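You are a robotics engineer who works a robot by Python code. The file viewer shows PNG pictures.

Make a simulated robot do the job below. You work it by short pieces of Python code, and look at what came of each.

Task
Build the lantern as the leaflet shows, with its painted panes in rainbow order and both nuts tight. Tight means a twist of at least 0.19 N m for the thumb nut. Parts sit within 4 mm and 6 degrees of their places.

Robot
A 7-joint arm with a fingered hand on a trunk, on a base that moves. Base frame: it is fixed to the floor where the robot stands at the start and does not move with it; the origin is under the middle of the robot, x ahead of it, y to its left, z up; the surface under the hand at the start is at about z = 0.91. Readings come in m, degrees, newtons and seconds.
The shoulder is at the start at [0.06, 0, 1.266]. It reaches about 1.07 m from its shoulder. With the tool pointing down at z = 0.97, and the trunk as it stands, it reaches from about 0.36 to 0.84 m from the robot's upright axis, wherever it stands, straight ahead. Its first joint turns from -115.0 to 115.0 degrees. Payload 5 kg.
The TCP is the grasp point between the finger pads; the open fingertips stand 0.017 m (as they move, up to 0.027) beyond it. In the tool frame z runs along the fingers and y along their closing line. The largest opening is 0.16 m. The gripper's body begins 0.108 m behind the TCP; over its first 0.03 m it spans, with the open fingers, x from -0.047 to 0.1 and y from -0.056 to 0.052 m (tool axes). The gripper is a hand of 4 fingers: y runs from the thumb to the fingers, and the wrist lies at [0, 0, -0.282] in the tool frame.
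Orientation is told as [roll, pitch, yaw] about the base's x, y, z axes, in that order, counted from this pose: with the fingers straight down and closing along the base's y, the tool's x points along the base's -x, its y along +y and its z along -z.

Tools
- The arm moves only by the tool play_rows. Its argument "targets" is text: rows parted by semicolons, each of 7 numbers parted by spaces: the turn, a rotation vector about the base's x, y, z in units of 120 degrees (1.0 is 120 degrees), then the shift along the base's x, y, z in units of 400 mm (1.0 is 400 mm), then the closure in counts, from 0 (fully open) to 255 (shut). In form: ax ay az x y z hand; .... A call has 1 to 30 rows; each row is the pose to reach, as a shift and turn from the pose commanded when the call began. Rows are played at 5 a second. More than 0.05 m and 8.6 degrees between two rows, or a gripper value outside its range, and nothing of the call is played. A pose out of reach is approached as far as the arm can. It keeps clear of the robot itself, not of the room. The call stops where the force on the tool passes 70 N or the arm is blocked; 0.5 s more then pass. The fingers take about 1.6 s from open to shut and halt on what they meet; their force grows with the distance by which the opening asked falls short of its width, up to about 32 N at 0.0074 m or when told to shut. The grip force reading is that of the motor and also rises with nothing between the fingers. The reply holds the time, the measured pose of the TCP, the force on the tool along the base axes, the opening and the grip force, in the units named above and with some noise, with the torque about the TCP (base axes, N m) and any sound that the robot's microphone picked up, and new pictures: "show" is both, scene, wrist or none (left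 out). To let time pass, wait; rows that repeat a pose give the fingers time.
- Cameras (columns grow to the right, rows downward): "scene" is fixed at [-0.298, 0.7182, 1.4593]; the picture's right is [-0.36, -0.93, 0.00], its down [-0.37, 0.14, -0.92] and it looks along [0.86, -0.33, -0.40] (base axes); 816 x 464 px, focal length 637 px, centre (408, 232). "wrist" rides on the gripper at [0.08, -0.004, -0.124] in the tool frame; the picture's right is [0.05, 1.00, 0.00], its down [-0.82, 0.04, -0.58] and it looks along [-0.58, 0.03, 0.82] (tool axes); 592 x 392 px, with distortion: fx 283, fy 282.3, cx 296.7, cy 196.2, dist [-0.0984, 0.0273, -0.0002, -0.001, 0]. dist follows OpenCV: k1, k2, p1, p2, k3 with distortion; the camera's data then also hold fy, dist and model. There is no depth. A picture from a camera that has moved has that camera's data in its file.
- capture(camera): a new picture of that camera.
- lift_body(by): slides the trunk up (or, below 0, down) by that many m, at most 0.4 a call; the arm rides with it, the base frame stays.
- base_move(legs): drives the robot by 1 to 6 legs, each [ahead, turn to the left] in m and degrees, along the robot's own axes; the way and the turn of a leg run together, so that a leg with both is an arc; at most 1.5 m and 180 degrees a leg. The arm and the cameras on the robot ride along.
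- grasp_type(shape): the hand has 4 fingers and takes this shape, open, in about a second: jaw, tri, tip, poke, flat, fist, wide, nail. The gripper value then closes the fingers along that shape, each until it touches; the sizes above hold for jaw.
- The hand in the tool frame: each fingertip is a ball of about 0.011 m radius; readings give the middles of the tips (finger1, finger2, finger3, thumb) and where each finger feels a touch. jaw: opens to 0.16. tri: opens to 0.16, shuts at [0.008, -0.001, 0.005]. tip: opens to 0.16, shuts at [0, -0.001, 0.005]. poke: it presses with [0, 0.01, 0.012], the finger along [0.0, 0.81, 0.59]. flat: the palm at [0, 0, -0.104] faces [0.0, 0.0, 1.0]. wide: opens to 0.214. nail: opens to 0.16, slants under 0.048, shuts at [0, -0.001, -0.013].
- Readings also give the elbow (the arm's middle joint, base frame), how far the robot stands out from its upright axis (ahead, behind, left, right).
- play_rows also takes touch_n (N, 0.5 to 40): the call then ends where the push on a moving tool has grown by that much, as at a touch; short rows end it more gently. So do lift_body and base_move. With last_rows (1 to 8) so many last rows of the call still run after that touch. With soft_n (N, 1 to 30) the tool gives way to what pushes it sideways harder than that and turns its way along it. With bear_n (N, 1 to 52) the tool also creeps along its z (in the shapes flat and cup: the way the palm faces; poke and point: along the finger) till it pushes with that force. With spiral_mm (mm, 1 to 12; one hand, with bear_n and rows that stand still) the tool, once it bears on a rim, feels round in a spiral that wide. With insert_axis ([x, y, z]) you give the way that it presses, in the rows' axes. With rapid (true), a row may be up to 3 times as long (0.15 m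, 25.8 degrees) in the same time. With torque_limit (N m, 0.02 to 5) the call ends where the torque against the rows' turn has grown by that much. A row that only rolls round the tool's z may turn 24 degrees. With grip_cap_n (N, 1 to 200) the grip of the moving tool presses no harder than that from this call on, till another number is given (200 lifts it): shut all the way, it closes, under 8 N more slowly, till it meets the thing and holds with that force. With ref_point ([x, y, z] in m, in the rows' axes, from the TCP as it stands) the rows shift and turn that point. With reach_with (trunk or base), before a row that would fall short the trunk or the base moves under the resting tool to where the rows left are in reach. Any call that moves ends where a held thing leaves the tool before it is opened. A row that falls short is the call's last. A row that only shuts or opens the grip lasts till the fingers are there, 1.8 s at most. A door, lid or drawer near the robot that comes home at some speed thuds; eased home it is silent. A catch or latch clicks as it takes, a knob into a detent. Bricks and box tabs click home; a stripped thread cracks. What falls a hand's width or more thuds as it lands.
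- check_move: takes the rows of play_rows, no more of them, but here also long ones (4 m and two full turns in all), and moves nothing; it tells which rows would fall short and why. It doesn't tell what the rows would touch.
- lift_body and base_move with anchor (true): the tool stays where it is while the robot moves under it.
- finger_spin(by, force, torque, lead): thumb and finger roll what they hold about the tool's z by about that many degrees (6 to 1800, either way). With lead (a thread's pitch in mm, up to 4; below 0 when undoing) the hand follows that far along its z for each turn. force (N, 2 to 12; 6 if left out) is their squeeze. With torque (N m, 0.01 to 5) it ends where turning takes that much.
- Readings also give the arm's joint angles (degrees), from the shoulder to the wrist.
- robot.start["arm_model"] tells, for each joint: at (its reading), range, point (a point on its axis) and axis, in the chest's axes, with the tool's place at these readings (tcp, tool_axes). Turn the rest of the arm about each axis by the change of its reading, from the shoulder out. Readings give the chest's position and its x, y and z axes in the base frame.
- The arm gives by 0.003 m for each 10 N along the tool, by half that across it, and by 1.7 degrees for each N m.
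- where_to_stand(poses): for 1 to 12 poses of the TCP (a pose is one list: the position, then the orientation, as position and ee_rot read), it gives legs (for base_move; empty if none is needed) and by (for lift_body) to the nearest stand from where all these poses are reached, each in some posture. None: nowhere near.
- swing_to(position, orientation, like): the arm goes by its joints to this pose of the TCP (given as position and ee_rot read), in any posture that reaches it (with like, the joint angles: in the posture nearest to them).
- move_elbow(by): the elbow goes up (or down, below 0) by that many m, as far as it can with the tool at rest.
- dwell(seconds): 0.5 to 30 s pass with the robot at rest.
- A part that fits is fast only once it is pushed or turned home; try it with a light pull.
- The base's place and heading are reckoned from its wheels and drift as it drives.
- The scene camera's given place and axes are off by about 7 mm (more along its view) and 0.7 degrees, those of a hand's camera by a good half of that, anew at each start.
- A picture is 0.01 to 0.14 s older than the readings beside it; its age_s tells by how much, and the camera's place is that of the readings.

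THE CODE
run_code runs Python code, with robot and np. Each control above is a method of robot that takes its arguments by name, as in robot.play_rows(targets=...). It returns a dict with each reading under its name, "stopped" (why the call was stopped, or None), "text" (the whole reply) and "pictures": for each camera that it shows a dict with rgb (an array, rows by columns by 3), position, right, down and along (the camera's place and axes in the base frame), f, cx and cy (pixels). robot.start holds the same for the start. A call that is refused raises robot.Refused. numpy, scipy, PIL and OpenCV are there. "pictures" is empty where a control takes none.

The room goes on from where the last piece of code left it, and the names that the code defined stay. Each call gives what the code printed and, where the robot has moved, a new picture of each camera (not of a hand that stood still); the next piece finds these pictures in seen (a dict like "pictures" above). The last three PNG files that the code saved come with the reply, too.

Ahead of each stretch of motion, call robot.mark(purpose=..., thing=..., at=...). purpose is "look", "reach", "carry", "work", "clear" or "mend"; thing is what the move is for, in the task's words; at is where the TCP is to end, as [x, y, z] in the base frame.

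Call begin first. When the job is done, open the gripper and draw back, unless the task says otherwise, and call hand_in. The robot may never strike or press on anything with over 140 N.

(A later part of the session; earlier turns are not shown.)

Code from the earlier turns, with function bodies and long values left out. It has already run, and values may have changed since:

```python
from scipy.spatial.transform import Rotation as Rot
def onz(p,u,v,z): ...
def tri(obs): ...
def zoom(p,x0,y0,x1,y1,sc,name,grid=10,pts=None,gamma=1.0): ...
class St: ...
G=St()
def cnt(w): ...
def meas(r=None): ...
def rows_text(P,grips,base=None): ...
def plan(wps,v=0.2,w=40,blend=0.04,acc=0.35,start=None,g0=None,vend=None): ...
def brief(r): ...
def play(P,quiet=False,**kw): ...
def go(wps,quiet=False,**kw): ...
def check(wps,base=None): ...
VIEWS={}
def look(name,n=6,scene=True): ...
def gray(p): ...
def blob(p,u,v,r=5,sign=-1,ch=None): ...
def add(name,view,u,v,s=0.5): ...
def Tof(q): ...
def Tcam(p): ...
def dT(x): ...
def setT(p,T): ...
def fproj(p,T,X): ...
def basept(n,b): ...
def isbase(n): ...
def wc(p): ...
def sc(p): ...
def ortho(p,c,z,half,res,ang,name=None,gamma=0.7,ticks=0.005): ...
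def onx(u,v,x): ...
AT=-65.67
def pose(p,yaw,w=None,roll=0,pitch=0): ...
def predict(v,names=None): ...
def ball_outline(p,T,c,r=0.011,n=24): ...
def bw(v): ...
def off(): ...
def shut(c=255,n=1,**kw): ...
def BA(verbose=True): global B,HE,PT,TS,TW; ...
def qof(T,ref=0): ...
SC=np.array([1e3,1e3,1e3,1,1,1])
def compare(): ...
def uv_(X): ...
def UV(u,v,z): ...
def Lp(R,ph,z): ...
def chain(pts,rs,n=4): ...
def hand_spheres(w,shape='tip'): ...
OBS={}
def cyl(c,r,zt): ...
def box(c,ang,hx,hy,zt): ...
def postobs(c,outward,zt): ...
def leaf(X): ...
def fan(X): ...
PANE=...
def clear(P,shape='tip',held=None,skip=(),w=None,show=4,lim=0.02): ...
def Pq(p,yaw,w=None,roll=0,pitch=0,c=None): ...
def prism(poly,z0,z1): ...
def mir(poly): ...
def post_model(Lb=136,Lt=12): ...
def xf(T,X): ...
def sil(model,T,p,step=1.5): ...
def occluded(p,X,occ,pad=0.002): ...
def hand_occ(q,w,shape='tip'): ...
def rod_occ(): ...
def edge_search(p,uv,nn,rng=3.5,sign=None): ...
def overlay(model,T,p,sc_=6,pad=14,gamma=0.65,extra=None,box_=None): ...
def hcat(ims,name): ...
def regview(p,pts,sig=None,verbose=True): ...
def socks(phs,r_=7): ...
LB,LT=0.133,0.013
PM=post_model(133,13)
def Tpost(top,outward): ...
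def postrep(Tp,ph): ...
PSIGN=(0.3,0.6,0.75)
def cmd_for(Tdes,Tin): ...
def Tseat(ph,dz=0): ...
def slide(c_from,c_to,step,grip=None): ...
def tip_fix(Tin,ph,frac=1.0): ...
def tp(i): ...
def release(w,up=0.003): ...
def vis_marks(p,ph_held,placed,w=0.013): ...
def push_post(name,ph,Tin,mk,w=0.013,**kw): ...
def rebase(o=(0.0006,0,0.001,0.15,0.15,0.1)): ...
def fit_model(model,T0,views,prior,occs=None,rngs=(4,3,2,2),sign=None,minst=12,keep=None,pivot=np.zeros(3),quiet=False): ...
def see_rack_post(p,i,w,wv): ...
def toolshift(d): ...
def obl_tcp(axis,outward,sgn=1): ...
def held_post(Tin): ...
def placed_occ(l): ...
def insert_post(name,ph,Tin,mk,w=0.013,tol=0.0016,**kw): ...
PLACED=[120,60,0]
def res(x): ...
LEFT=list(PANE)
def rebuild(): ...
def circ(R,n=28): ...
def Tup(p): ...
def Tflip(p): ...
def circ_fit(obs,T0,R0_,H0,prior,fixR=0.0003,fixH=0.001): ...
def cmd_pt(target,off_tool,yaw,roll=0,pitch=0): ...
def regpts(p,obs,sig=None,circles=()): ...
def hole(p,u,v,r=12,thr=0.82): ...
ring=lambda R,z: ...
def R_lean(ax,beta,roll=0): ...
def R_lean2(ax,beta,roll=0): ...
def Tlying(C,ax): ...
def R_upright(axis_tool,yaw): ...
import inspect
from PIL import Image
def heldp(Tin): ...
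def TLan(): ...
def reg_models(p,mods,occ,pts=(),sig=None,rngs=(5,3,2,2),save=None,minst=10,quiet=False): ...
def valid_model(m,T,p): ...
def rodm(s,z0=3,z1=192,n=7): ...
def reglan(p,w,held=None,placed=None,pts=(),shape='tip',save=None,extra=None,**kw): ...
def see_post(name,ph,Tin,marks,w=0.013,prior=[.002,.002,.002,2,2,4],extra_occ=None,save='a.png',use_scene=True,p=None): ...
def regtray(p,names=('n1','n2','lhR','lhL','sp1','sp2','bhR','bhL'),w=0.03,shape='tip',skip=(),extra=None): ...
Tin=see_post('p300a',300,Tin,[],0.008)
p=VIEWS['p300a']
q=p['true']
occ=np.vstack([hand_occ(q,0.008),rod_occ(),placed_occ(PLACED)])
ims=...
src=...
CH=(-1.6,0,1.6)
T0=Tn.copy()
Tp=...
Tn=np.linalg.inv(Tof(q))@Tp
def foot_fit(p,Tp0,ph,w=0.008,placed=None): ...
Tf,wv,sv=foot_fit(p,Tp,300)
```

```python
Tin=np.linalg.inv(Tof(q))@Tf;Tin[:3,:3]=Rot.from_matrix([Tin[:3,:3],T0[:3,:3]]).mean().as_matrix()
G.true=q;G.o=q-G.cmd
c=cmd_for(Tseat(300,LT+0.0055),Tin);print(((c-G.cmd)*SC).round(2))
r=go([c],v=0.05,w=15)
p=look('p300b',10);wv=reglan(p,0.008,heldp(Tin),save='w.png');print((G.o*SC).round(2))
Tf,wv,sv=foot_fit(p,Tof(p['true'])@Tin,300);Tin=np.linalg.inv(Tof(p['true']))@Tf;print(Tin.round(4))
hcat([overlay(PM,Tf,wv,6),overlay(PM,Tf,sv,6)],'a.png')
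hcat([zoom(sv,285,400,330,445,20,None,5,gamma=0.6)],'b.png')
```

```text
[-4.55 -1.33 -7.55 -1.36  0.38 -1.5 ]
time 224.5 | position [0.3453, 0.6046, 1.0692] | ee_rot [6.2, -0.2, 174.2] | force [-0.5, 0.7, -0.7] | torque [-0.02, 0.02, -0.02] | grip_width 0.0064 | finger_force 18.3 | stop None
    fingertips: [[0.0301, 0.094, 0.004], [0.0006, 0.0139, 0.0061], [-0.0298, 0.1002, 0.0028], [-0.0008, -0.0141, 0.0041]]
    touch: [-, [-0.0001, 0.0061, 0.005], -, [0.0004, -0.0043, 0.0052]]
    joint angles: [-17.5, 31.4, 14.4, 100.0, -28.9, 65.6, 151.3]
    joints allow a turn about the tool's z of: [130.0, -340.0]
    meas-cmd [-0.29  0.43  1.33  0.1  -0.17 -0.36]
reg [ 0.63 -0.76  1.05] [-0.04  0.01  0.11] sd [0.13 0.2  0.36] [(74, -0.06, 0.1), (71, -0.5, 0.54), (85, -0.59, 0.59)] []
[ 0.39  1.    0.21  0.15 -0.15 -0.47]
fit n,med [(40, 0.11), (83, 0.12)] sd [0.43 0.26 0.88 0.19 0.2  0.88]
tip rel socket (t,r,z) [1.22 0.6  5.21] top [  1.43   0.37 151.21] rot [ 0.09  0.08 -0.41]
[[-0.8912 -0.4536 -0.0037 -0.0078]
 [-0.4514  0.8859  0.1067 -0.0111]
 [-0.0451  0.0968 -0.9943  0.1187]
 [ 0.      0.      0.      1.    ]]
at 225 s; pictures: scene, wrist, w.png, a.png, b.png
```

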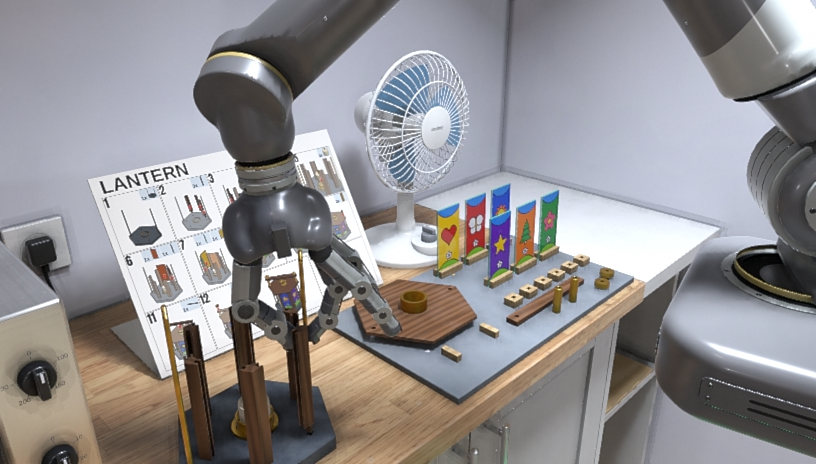

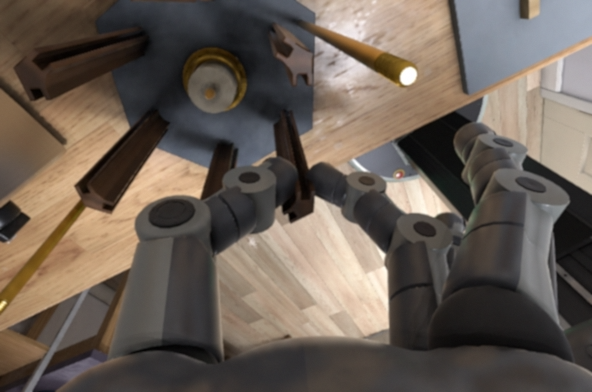

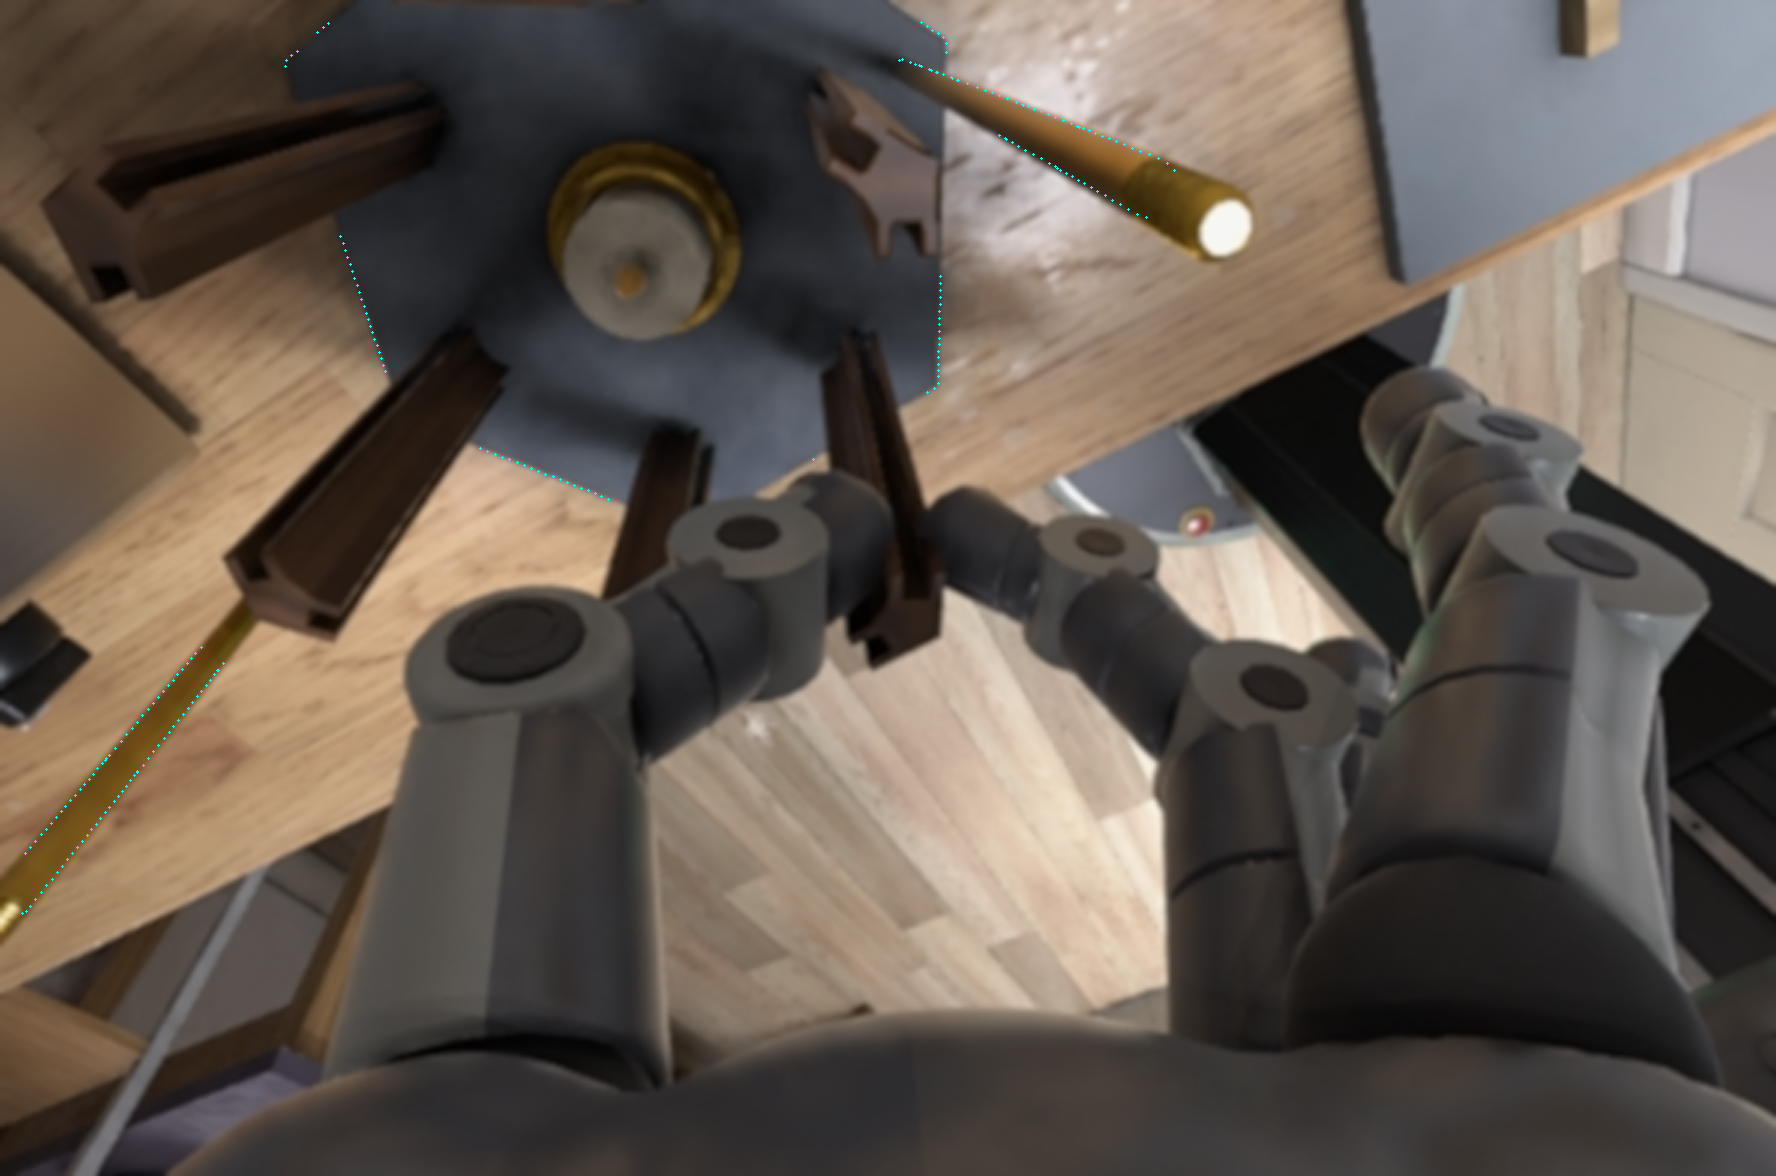

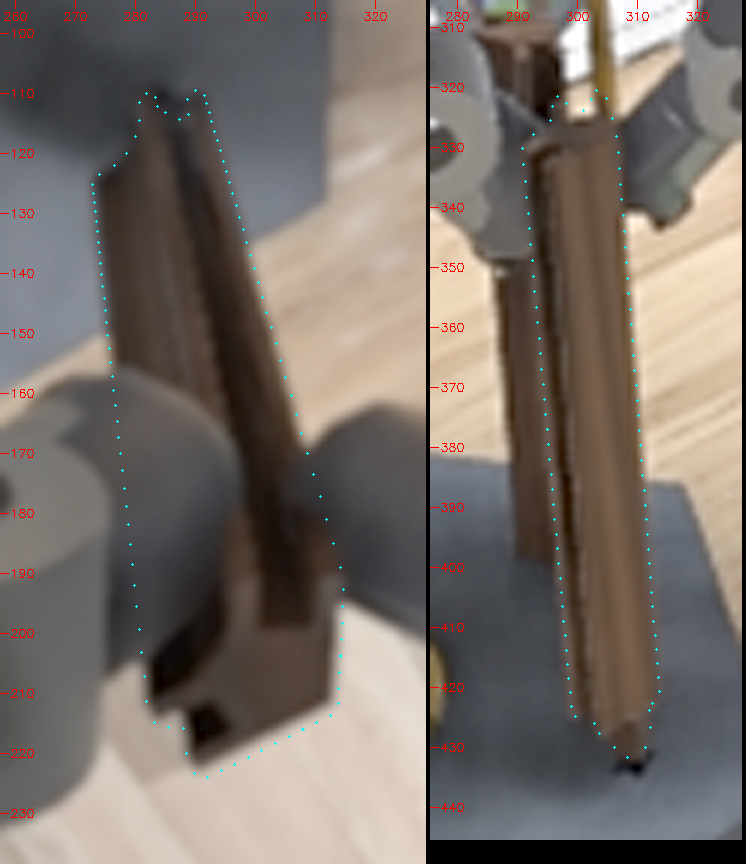

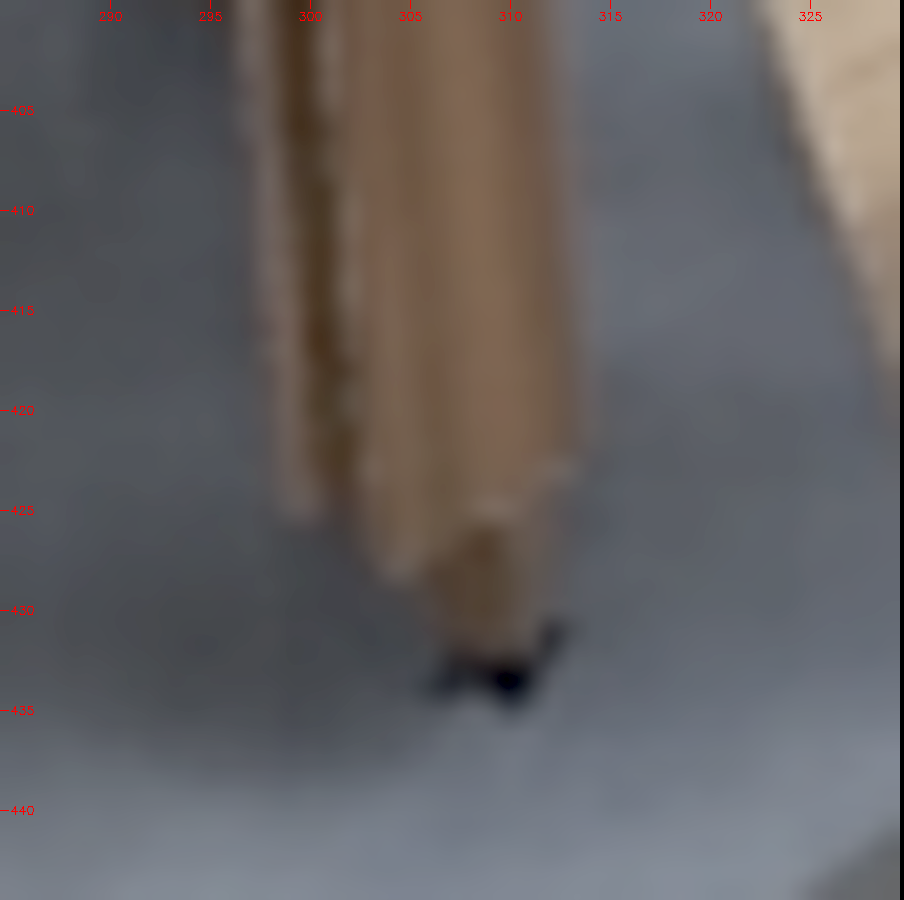

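```python
d,h=tip_fix(Tin,300,1.0);zs=G.true[2]-h-LT
a=G.cmd+d-[0,0,h+0.003,0,0,0]
r=play([list(G.cmd+d-[0,0,0.001,0,0,0])+[255]]+slide(G.cmd+d-[0,0,0.001,0,0,0],a-[0,0,LT-0.003+0.003,0,0,0],0.002),touch_n=6);print('seat z',round(zs,4))
p=look('p300s',10);wv=reglan(p,0.008,heldp(Tin));print((G.o*SC).round(2))
Tf,wv,sv=foot_fit(p,Tof(p['true'])@Tin,300)
hcat([overlay(PM,Tf,wv,6),overlay(PM,Tf,sv,6)],'a.png')
```

```text
time 227.6 | position [0.3452, 0.6042, 1.0495] | ee_rot [6.2, -0.2, 174.3] | force [0.3, 0.2, 1.3] | torque [-0.06, 0.02, -0.03] | grip_width 0.0068 | finger_force 17.6 | stop stopped in row 12: the force on the tool changed by as much as was asked; the commanded pose now lies on the row's line, as far along as the tool got
    fingertips: [[0.0301, 0.094, 0.004], [0.0, 0.0137, 0.0058], [-0.0298, 0.1002, 0.0028], [0.0003, -0.013, 0.0039]]
    touch: [-, [-0.0002, 0.0062, 0.0051], -, [0.0002, -0.004, 0.0037]]
    joint angles: [-16.9, 33.3, 15.3, 100.4, -29.5, 63.3, 153.2]
    joints allow a turn about the tool's z of: [130.0, -340.0]
    stopped in row 12: the force on the tool changed by as much as was asked; the commanded pose now lies on the row's line, as far along as the tool got
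    meas-cmd [0. 0. 0. 0. 0. 0.]
seat z 1.0499
reg [ 0.68 -1.62 -0.53] [ 0.02 -0.07  0.09] sd [0.13 0.18 0.33] [(76, -0.0, 0.09), (91, -0.58, 0.69), (66, -0.64, 0.64)] []
[ 0.84  1.59  0.35 -0.02 -0.06 -0.1 ]
fit n,med [(19, 0.05), (71, 0.19)] sd [1.11 0.62 1.64 0.2  0.2  0.98]
tip rel socket (t,r,z) [  0.06  -0.34 -12.39] top [ -0.    -0.5  133.61] rot [ 0.06 -0.02 -0.32]
at 228 s; pictures: scene, wrist, a.png
```

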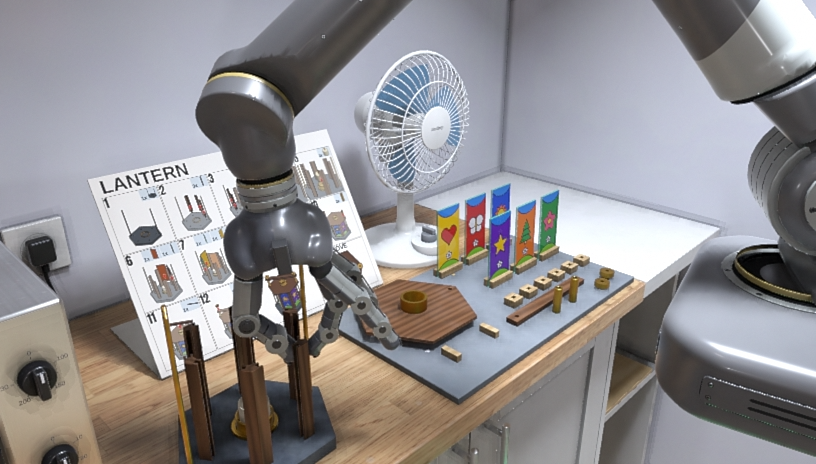

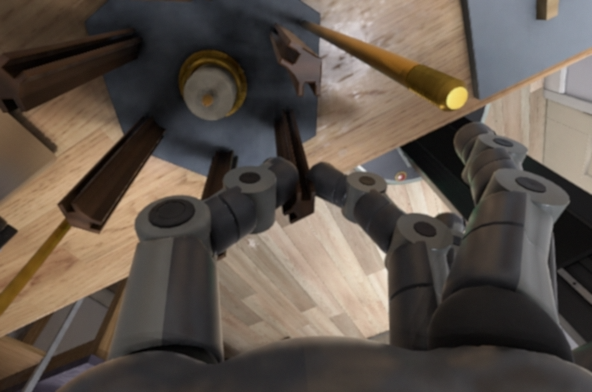

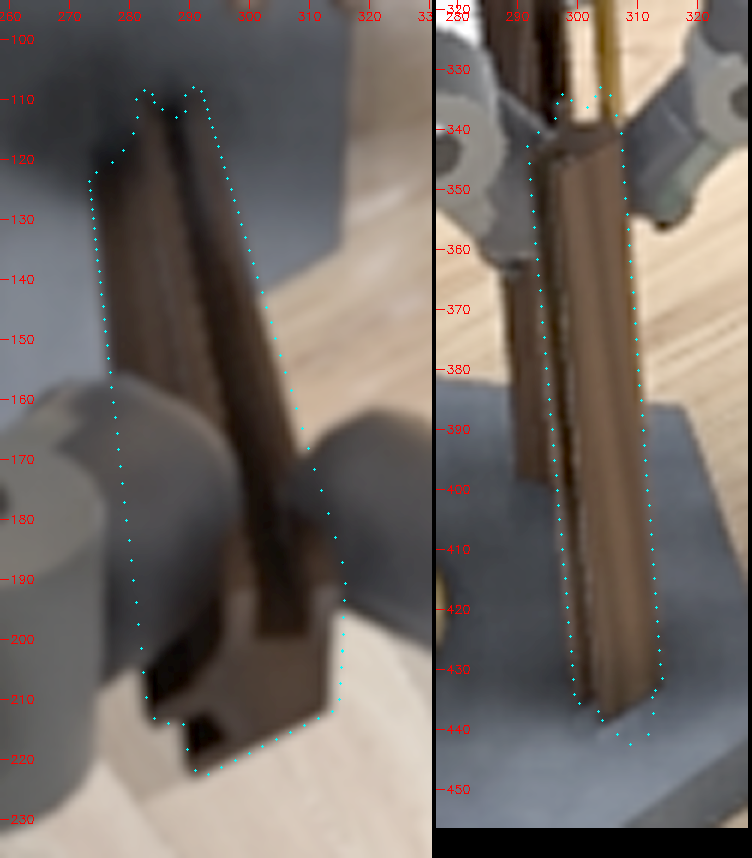

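```python
PLACED.append(300);rebuild()
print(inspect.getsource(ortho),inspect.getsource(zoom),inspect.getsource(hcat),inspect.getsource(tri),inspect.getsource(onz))
print([ (j['range'] if 'range' in j else j) for j in (robot.start['arm_model']['joints'] if 'joints' in robot.start['arm_model'] else [])]); print(str(robot.start['arm_model'])[:1500])
```

```text
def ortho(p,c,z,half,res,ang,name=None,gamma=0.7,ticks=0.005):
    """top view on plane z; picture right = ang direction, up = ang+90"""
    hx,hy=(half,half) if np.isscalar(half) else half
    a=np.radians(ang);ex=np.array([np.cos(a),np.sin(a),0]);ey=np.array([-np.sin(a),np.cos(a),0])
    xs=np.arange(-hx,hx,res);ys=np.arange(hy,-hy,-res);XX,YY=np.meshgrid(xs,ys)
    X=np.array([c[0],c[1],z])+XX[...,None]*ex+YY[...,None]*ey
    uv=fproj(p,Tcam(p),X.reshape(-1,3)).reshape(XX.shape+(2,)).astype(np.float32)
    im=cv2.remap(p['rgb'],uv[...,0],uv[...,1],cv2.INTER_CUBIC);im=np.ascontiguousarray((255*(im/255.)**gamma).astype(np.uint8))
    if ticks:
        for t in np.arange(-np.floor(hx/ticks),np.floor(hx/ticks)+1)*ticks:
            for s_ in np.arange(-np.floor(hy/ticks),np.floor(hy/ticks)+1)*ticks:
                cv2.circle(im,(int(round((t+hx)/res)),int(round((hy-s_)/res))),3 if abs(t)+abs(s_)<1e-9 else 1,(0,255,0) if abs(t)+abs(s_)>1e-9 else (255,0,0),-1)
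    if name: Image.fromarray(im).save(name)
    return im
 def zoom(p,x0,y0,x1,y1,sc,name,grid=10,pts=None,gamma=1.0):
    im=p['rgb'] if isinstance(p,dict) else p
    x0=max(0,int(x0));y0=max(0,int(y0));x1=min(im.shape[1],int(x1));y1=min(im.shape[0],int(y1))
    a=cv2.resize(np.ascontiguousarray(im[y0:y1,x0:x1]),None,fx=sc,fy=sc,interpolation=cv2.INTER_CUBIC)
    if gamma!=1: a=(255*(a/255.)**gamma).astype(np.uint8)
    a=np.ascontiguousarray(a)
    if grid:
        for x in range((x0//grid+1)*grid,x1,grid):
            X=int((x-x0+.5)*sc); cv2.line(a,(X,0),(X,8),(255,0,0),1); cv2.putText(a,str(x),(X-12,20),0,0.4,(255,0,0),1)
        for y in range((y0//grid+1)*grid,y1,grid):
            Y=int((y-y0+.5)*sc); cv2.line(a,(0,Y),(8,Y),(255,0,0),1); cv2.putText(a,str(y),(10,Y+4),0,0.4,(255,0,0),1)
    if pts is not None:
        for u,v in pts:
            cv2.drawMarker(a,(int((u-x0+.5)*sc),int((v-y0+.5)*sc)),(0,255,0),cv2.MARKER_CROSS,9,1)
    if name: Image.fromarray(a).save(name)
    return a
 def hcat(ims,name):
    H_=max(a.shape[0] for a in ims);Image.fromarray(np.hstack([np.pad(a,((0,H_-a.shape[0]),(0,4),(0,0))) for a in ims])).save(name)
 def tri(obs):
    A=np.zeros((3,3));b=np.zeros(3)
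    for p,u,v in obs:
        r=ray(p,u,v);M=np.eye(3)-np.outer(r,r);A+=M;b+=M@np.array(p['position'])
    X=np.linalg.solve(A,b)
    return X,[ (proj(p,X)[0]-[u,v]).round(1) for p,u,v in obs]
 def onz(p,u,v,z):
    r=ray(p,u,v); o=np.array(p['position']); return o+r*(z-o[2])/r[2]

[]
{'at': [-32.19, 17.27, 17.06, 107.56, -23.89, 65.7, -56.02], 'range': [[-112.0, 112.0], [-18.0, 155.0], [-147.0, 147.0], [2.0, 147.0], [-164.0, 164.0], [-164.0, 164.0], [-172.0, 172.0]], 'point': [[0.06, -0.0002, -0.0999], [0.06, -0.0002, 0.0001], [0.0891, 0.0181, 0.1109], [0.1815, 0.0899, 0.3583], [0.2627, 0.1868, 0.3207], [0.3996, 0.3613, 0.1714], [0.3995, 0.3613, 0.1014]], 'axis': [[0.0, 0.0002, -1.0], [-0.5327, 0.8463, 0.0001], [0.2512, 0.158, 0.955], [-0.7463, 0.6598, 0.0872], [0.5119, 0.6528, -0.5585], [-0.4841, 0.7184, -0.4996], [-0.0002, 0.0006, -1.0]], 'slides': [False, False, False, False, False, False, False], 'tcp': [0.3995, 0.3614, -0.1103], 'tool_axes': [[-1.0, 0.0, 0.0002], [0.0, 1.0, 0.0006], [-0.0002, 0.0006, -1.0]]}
at 228 s; pictures: none, as the robot has not moved
```

```python
ims=[]
for nm in('p300a','p300b','p300s'):
    v=VIEWS[nm];wv=setT(v,Tof(v['true'])@HE)
    ims.append(ortho(wv,Lp(B[4],0,0),B[2]+0.130,0.018,0.00007,B[3]-90,gamma=0.6,ticks=0.002))
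hcat(ims,'a.png')
ims=[]
for nm,a_ in(('k_in',0),('p300b',120),('p240b',60)):
    v=VIEWS[nm];wv=setT(v,Tof(v.get('true',v['tcp']))@HE)
    ims.append(ortho(wv,Lp(B[4],a_,0),B[2]+0.130,0.018,0.00007,B[3]+a_-90,gamma=0.6,ticks=0.002))
hcat(ims,'b.png')
```

```text
at 228 s; pictures: a.png, b.png
```

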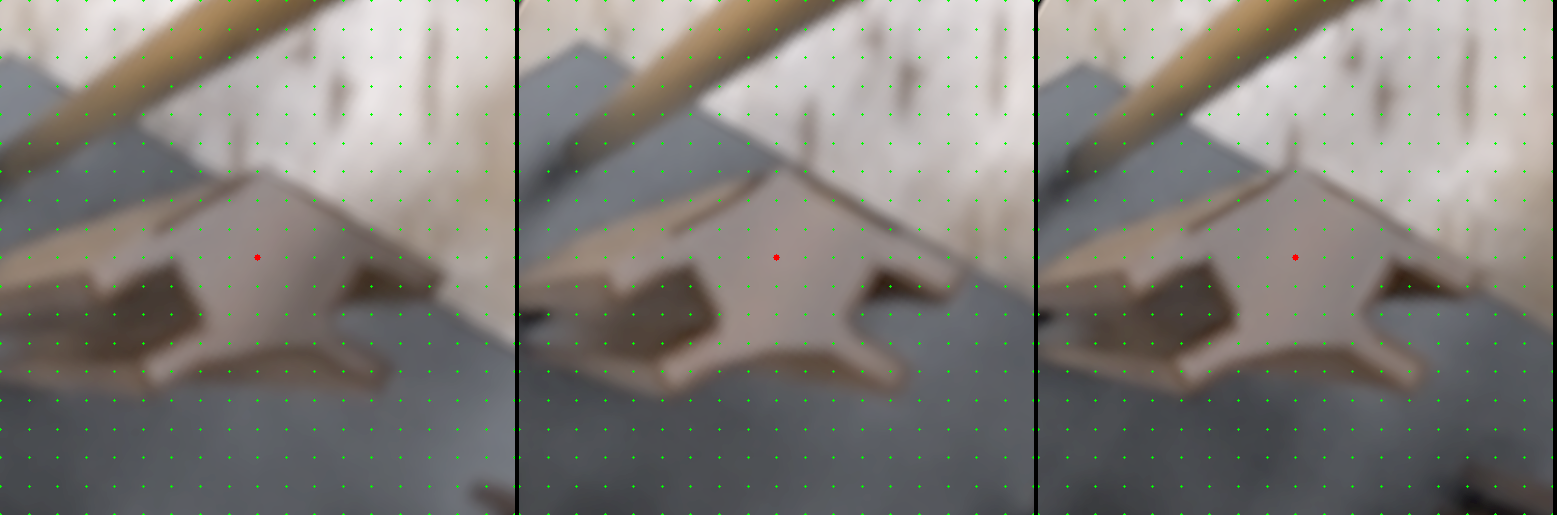

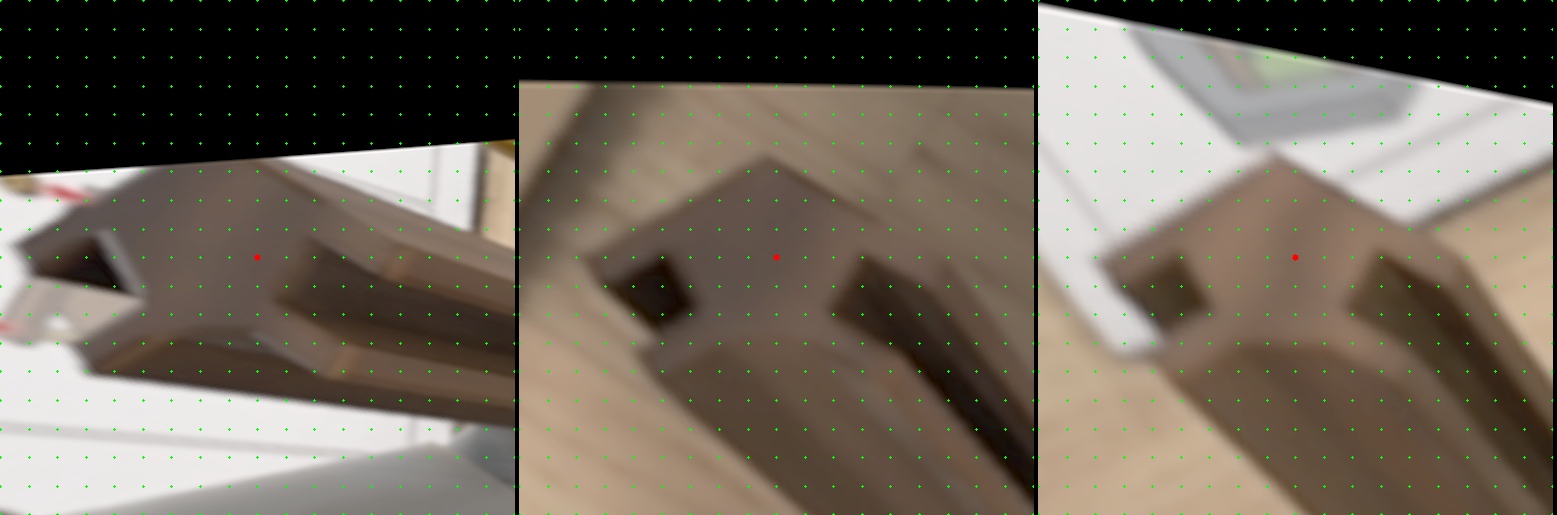

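```python
HPOST=0.130;HP=0.130;WP=0.0592;TP=0.004;APO=0.0618
YP=AT-180
def paneM(H=HP,W=WP,t=TP): return [prism([(-W*500,-t*500),(W*500,-t*500),(W*500,t*500),(-W*500,t*500)],0,H*1e3)]
def Tpane(top,outward,H=None):
    T=np.eye(4);T[:3,:3]=Rot.from_euler('z',outward-90,degrees=True).as_matrix();T[:3,3]=np.array(top)-[0,0,HP if H is None else H];return T
FACE=dict(red=30,orange=90,yellow=150,green=210,blue=270,violet=330)
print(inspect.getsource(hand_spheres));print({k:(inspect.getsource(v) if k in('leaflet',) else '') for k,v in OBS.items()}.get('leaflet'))
a=G.cmd+[0,0,0.002,0,0,0];a[5]=(a[5]+360)%360-360
G.cmd[5]=a[5]
go_=PANE['orange']-[0,0,0.007]
wps=[list(a[:2])+[1.165,a[3],a[4],a[5],cnt(0.03)],[0.42,0.40,1.18,4,0,-205,cnt(0.03)],[go_[0],go_[1],1.13,4,0,YP,cnt(0.03)],[go_[0],go_[1],go_[2],4,0,YP,cnt(0.03)]]
P=plan(wps,v=0.23,w=41,blend=[0.025,0.12,0.04],acc=0.3,start=a,g0=cnt(0.03))
clear(P,'tip',show=10,lim=0.03);check(wps);print(len(P))
for k,ph in FACE.items():
    X=Lp(APO,ph,B[2]+HP-0.007);print(k,end=' ');clear([list(X)+[4,0,B[3]+ph-90,cnt(0.03)]],'tip',show=5,lim=0.04)
```

```text
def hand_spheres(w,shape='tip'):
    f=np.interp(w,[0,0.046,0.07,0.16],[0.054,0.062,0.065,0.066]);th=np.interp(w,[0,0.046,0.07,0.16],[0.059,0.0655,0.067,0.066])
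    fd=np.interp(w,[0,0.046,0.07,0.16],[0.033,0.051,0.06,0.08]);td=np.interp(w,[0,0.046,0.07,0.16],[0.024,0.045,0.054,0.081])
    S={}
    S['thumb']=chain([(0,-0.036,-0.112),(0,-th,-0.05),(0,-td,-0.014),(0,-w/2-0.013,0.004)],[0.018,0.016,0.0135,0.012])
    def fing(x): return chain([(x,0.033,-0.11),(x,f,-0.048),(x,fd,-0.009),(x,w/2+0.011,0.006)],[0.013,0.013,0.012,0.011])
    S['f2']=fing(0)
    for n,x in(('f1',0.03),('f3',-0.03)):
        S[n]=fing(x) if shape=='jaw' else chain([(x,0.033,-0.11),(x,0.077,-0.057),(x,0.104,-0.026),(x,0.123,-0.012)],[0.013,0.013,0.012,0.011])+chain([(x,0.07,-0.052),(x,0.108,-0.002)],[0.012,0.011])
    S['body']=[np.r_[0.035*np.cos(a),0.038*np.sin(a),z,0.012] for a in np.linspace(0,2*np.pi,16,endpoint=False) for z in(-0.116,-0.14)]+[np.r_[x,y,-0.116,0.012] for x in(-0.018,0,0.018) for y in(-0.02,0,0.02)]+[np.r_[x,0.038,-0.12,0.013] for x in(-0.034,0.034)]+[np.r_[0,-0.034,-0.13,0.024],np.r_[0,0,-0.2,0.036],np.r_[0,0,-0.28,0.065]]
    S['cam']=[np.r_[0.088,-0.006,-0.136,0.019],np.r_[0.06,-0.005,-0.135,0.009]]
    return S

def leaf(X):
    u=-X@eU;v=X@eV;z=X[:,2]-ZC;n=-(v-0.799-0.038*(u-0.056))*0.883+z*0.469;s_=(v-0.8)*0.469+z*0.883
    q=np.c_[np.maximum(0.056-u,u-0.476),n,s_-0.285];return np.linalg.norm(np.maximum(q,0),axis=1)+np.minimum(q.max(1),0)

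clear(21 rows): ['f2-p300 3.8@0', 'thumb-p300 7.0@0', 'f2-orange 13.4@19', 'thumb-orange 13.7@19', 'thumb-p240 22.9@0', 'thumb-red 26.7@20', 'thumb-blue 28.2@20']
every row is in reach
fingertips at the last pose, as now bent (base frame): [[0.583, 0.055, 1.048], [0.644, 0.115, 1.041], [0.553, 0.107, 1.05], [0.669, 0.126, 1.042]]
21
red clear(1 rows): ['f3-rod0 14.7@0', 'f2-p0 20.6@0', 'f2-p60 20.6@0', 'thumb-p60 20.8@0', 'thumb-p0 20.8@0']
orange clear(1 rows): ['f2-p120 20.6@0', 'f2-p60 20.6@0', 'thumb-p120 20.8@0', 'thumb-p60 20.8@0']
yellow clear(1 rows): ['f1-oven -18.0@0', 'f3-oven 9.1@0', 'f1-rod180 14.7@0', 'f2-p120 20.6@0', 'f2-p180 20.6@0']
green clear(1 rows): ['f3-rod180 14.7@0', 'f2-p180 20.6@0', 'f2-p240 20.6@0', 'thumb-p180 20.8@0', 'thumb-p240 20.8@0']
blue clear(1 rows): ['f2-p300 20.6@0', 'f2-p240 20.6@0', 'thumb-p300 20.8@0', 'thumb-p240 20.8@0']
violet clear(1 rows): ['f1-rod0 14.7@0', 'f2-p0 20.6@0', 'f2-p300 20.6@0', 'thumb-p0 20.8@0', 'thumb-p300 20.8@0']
at 228 s; pictures: scene, wrist
```

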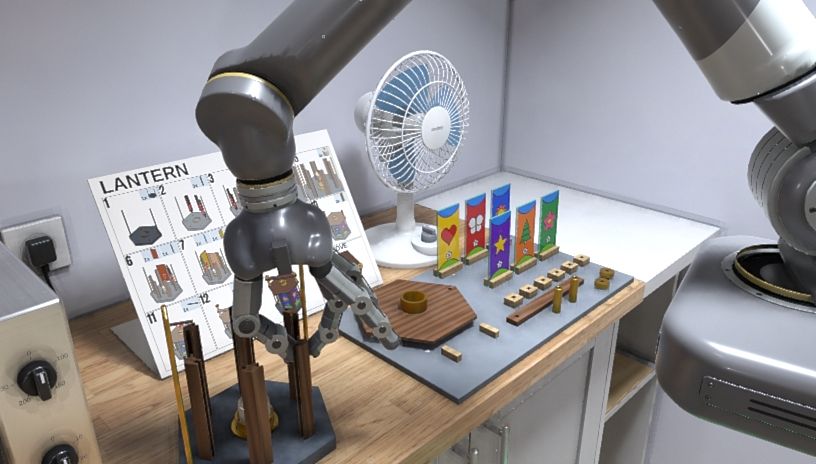

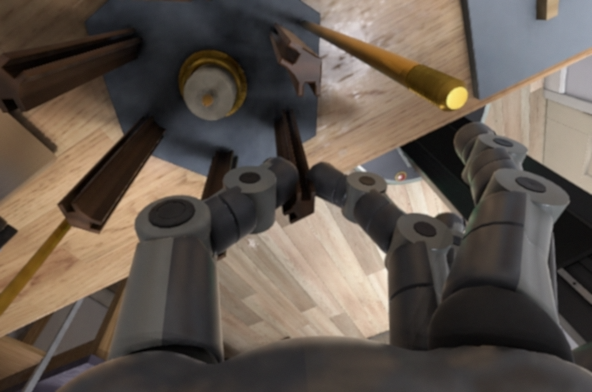

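```python
robot.mark(purpose='clear',thing='post',at=[round(a[0],4),round(a[1],4),1.165])
r=play([list(a)+[255],list(a)+[cnt(0.03)]],quiet=True);print(r['grip_width'],r['force'])
robot.mark(purpose='reach',thing='orange pane',at=go_.round(4).tolist())
r=play(P)
p=look('or_at',10);wv=regtray(p,w=0.03)
occ=hand_occ(p['true'],0.03)
sv=sc(p['S'])
Tp=fit_model(paneM(),Tpane(PANE['orange'],AT-90),[wv],[.002,.002,.001,.5,.5,1],occ,pivot=np.array([0,0,HP]),keep=lambda i,s:s[:,2]>0.02)
Ti=np.linalg.inv(Tof(p['true']))@Tp;print(Ti.round(4),xf(Ti,np.array([0,0,HP]))*1e3,(xf(Tp,np.array([0,0,HP]))-PANE['orange'])*1e3)
hcat([overlay(paneM(),Tp,wv,5,pad=30)],'a.png')
ims=[]
for a_ in range(0,360,60):
    ims.append(overlay(PM,Tpost(Lp(B[4],a_,B[2]+LB),B[3]+a_),sv,5,pad=8))
hcat(ims,'b.png')
```

```text
0.0297 [-0.4, 0.1, 0.3]
time 233.9 | position [0.6553, 0.1237, 1.0451] | ee_rot [3.8, 0.3, 114.1] | force [0.1, 0.3, -0.3] | torque [0.02, 0.01, 0.03] | grip_width 0.0297 | finger_force 0.1 | stop None
    fingertips: [[0.0303, 0.1192, -0.0104], [0.0002, 0.0242, 0.0061], [-0.0299, 0.1229, -0.0135], [-0.0001, -0.0277, 0.0042]]
    joint angles: [27.8, 33.4, -11.0, 100.4, -10.3, 58.6, 135.9]
    joints allow a turn about the tool's z of: [140.0, -340.0]
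    meas-cmd [-0.56  2.08 -0.11 -0.2   0.3  -0.23]
reg [ 0.88 -1.25  0.23] [-0.02 -0.05 -0.01] {'n1': (-0.2, -0.0), 'n2': (-0.0, 0.0), 'lhR': (-0.0, -0.1), 'sp2': (-0.1, 0.1), 'bhR': (0.3, -0.2), 'bhL': (0.2, 0.6)}
o [ 0.93  1.78 -0.42 -0.18  0.25 -0.22]
fit n,med [(136, 0.13)] sd [0.79 0.13 0.84 0.14 0.48 0.17]
[[-1.000e+00  3.600e-03 -6.000e-04  1.600e-03]
 [ 3.500e-03  9.991e-01  4.210e-02 -3.800e-03]
 [ 7.000e-04  4.210e-02 -9.991e-01  1.226e-01]
 [ 0.000e+00  0.000e+00  0.000e+00  1.000e+00]] [ 1.48304221  1.64187366 -7.25712401] [ 0.46823164 -0.01673237 -0.06328916]
at 234 s; pictures: scene, wrist, a.png, b.png
```

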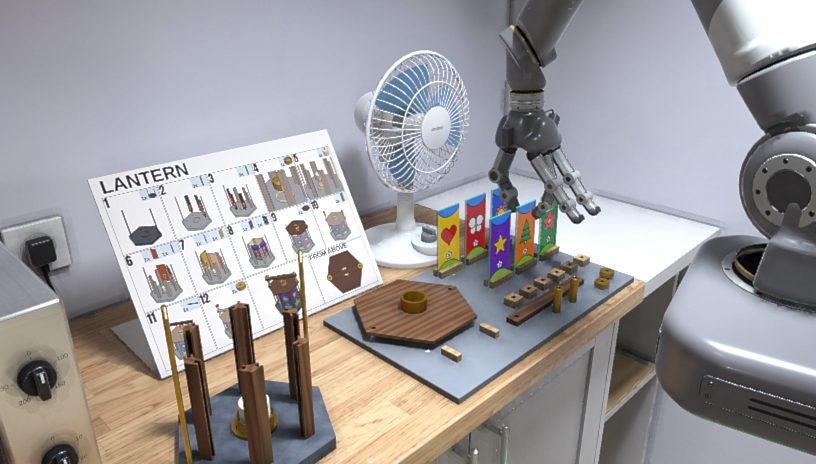

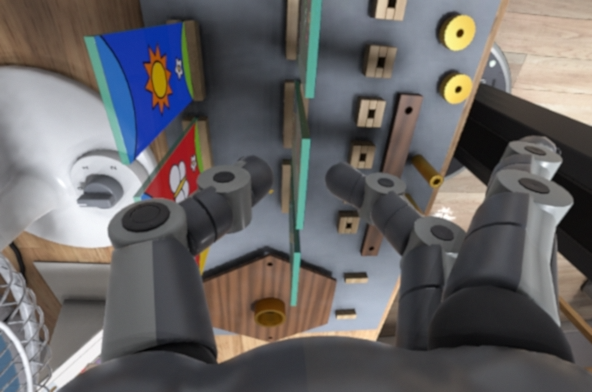

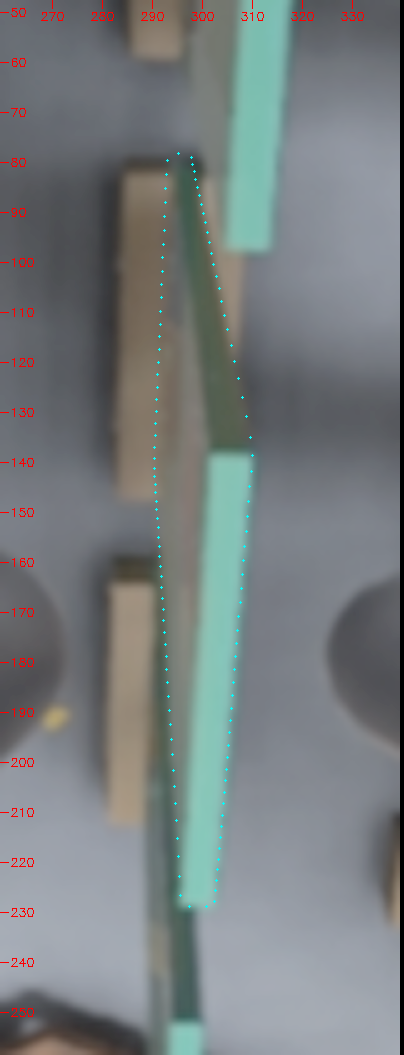

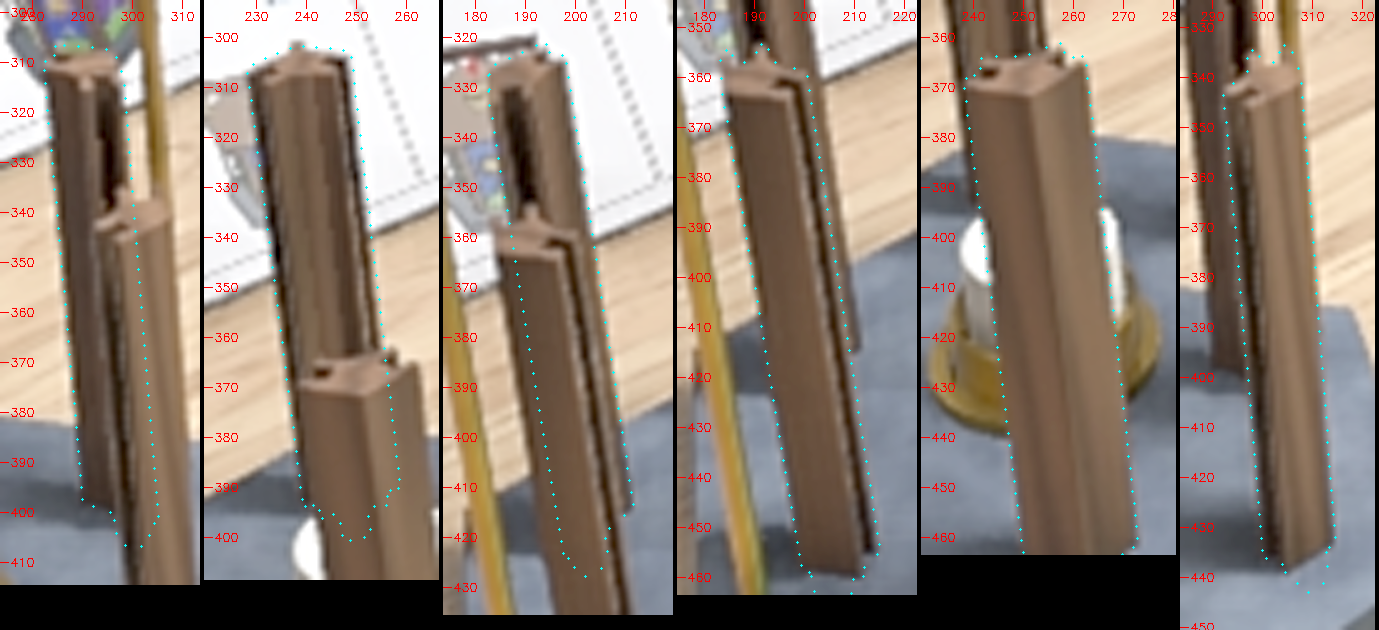

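```python
HPOST=0.131
c=toolshift([0.0013,0.0022,0])
r=play([list(c)+[G.grip],list(c)+[255]],grip_cap_n=18)
p=look('or_g',8);wv=regtray(p,w=0.004)
Tp2=fit_model(paneM(),Tp,[wv],[.001,.002,.001,1.5,.5,2],hand_occ(p['true'],0.004),pivot=np.array([0,0,0]),keep=lambda i,s:s[:,2]>0.02)
Tin=np.linalg.inv(Tof(p['true']))@Tp2;print(Tin.round(4),xf(Tin,np.array([0,0,HP]))*1e3)
hcat([overlay(paneM(),Tp2,wv,4,pad=30)],'a.png')
LEFT.remove('orange');rebuild()
def heldq(Tin): return [list(xf(Tin,np.array([x,0,z])))+[0.004] for z in np.linspace(0.003,HP-0.003,14) for x in np.linspace(-0.026,0.026,7)]
def Tface(ph,dz=0,pitch=0,dx=0,dy=0):
    """pane with its bottom centre dz above the post tops; pane x = clockwise tangent, y = outward"""
    T=np.eye(4);Rz=Rot.from_euler('z',B[3]+ph-90,degrees=True).as_matrix()
    T[:3,:3]=Rz@Rot.from_euler('y',pitch,degrees=True).as_matrix();T[:3,3]=Lp(APO,ph,B[2]+HPOST+dz)+Rz@np.array([dx,dy,0]);return T
o0=G.o.copy();G.o=np.zeros(6);G5=G.cmd.copy();G.cmd[5]=-62;ce=cmd_for(Tface(90,0.010),Tin);G.cmd=G5;G.o=o0;print(ce.round(4))
a=G.cmd.copy()
wps=[list(a+[0,0,0.04,0,0,0]),list(UV(-0.10,0.60,1.17))+[4,0,-215],list(UV(0.25,0.68,1.225))+[4,0,-100],list(ce+[0,0,0.025,0,0,0]),list(ce)]
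P=plan(wps,v=0.2,w=41,blend=[0.015,0.06,0.08,0.015])
clear(P,'tip',held=heldq(Tin),w=0.004,show=12,lim=0.04);check(wps);print(len(P))
```

```text
time 236.2 | position [0.6542, 0.1201, 1.0449] | ee_rot [3.8, 0.3, 114.1] | force [-0.3, 0.2, -0.6] | torque [0.0, 0.05, 0.01] | grip_width 0.0 | finger_force 17.8 | stop None
    fingertips: [[0.0296, 0.1089, -0.0032], [0.0001, 0.0087, 0.0061], [-0.0299, 0.1097, -0.0036], [-0.0004, -0.0127, 0.0033]]
    touch: [-, [0.0, -0.0001, 0.0055], -, [0.0, -0.0049, 0.0032]]
    joint angles: [27.9, 33.3, -11.1, 100.6, -10.2, 58.5, 135.7]
    joints allow a turn about the tool's z of: [140.0, -340.0]
    meas-cmd [-0.19  0.57 -0.46 -0.2   0.3  -0.23]
reg [-0.17 -2.22 -0.12] [-0.01 -0.03  0.03] {'n1': (-0.2, 0.1), 'n2': (-0.1, -0.1), 'lhR': (0.2, -0.1), 'sp2': (0.1, 0.1), 'bhR': (0.3, -0.2), 'bhL': (-5.5, 5.2)}
o [ 1.77  1.63 -0.5  -0.19  0.27 -0.26]
fit n,med [(114, 0.26)] sd [0.8  0.36 0.81 0.16 0.4  0.21]
[[-1.000e+00  3.400e-03 -4.900e-03 -8.000e-04]
 [ 3.200e-03  9.994e-01  3.320e-02 -5.000e-03]
 [ 5.000e-03  3.320e-02 -9.994e-01  1.226e-01]
 [ 0.000e+00  0.000e+00  0.000e+00  1.000e+00]] [-1.38432326 -0.67133296 -7.32509933]
[  0.4321   0.694    1.1944   1.9026  -0.2786 -62.6593]
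clear(27 rows): ['held-p120 7.0@26', 'held-p60 7.0@26', 'held-counter 7.9@0', 'held-violet 11.8@8', 'held-green 17.8@0', 'thumb-green 36.0@0', 'f2-green 37.7@0', 'thumb-red 37.7@0', 'thumb-blue 38.4@0', 'thumb-violet 38.5@0']
every row is in reach
fingertips at the last pose, as now bent (base frame): [[0.516, 0.77, 1.201], [0.44, 0.697, 1.189], [0.544, 0.717, 1.202], [0.422, 0.688, 1.192]]
27
at 236 s; pictures: scene, wrist, a.png
```

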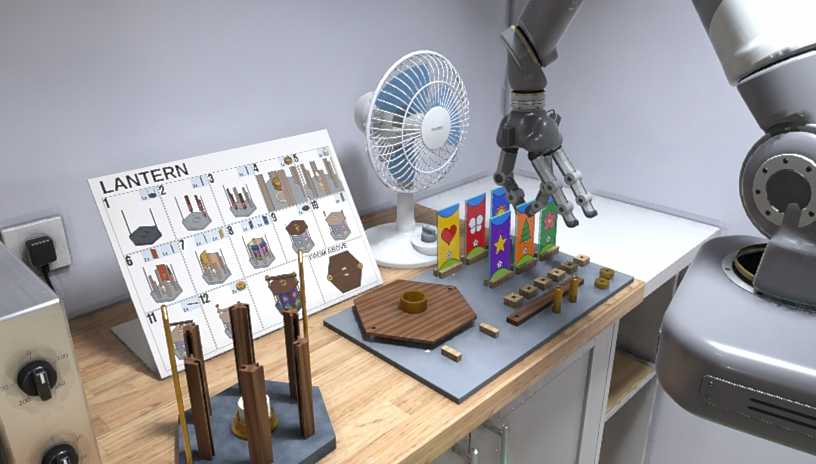

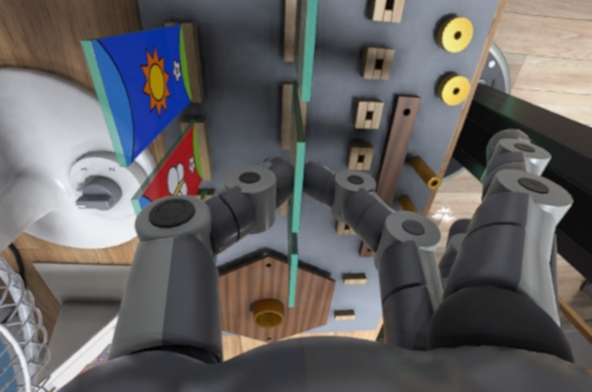

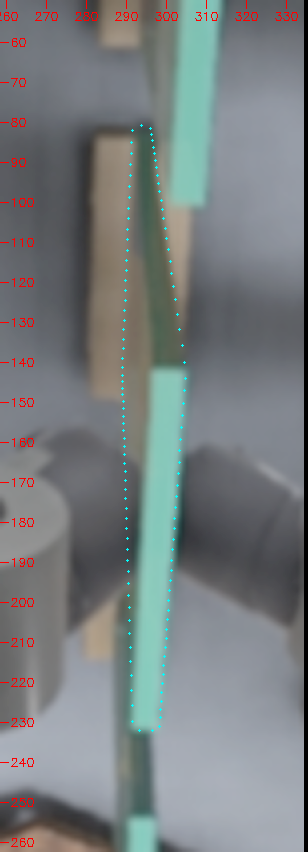

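```python
wps=[list(a+[0,0,0.05,0,0,0]),list(UV(-0.125,0.59,1.18))+[4,0,-222],list(UV(0.25,0.68,1.225))+[4,0,-100],list(ce+[0,0,0.025,0,0,0]),list(ce)]
P=plan(wps,v=0.2,w=41,blend=[0.02,0.06,0.08,0.015])
clear(P,'tip',held=heldq(Tin),w=0.004,show=6,lim=0.04);print(len(P))
robot.mark(purpose='carry',thing='orange pane',at=[round(ce[0],4),round(ce[1],4),1.054])
r=play(P)
p=look('or_a',12)
Image.fromarray(np.clip(p['rgb'],0,255).astype(np.uint8)).resize((1776,1176),Image.BICUBIC).save('w.png')
hcat([zoom(p['S'],160,150,340,400,5,None,10,gamma=0.8)],'s.png')
```

```text
clear(28 rows): ['held-p120 7.0@27', 'held-p60 7.0@27', 'held-counter 7.6@0', 'held-violet 16.8@2', 'held-green 17.8@0', 'thumb-green 36.0@0']
28
time 242.4 | position [0.4318, 0.6918, 1.1962] | ee_rot [1.9, 0.0, -62.7] | force [-0.2, 0.3, -0.7] | torque [0.01, -0.03, 0.02] | grip_width 0.0 | finger_force 18.1 | stop None
    fingertips: [[0.0304, 0.0936, 0.0038], [0.0001, 0.0087, 0.0061], [-0.0306, 0.0966, 0.0039], [-0.0004, -0.0127, 0.0033]]
    touch: [-, [0.0002, 0.0005, 0.0051], -, [0.0, -0.0045, 0.0034]]
    joint angles: [-8.3, 36.6, 26.2, 73.5, -42.1, 85.6, 19.2]
    joints allow a turn about the tool's z of: [250.0, -200.0]
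    meas-cmd [-0.32 -2.24  1.82 -0.    0.28 -0.04]
at 242 s; pictures: scene, wrist, w.png, s.png
```

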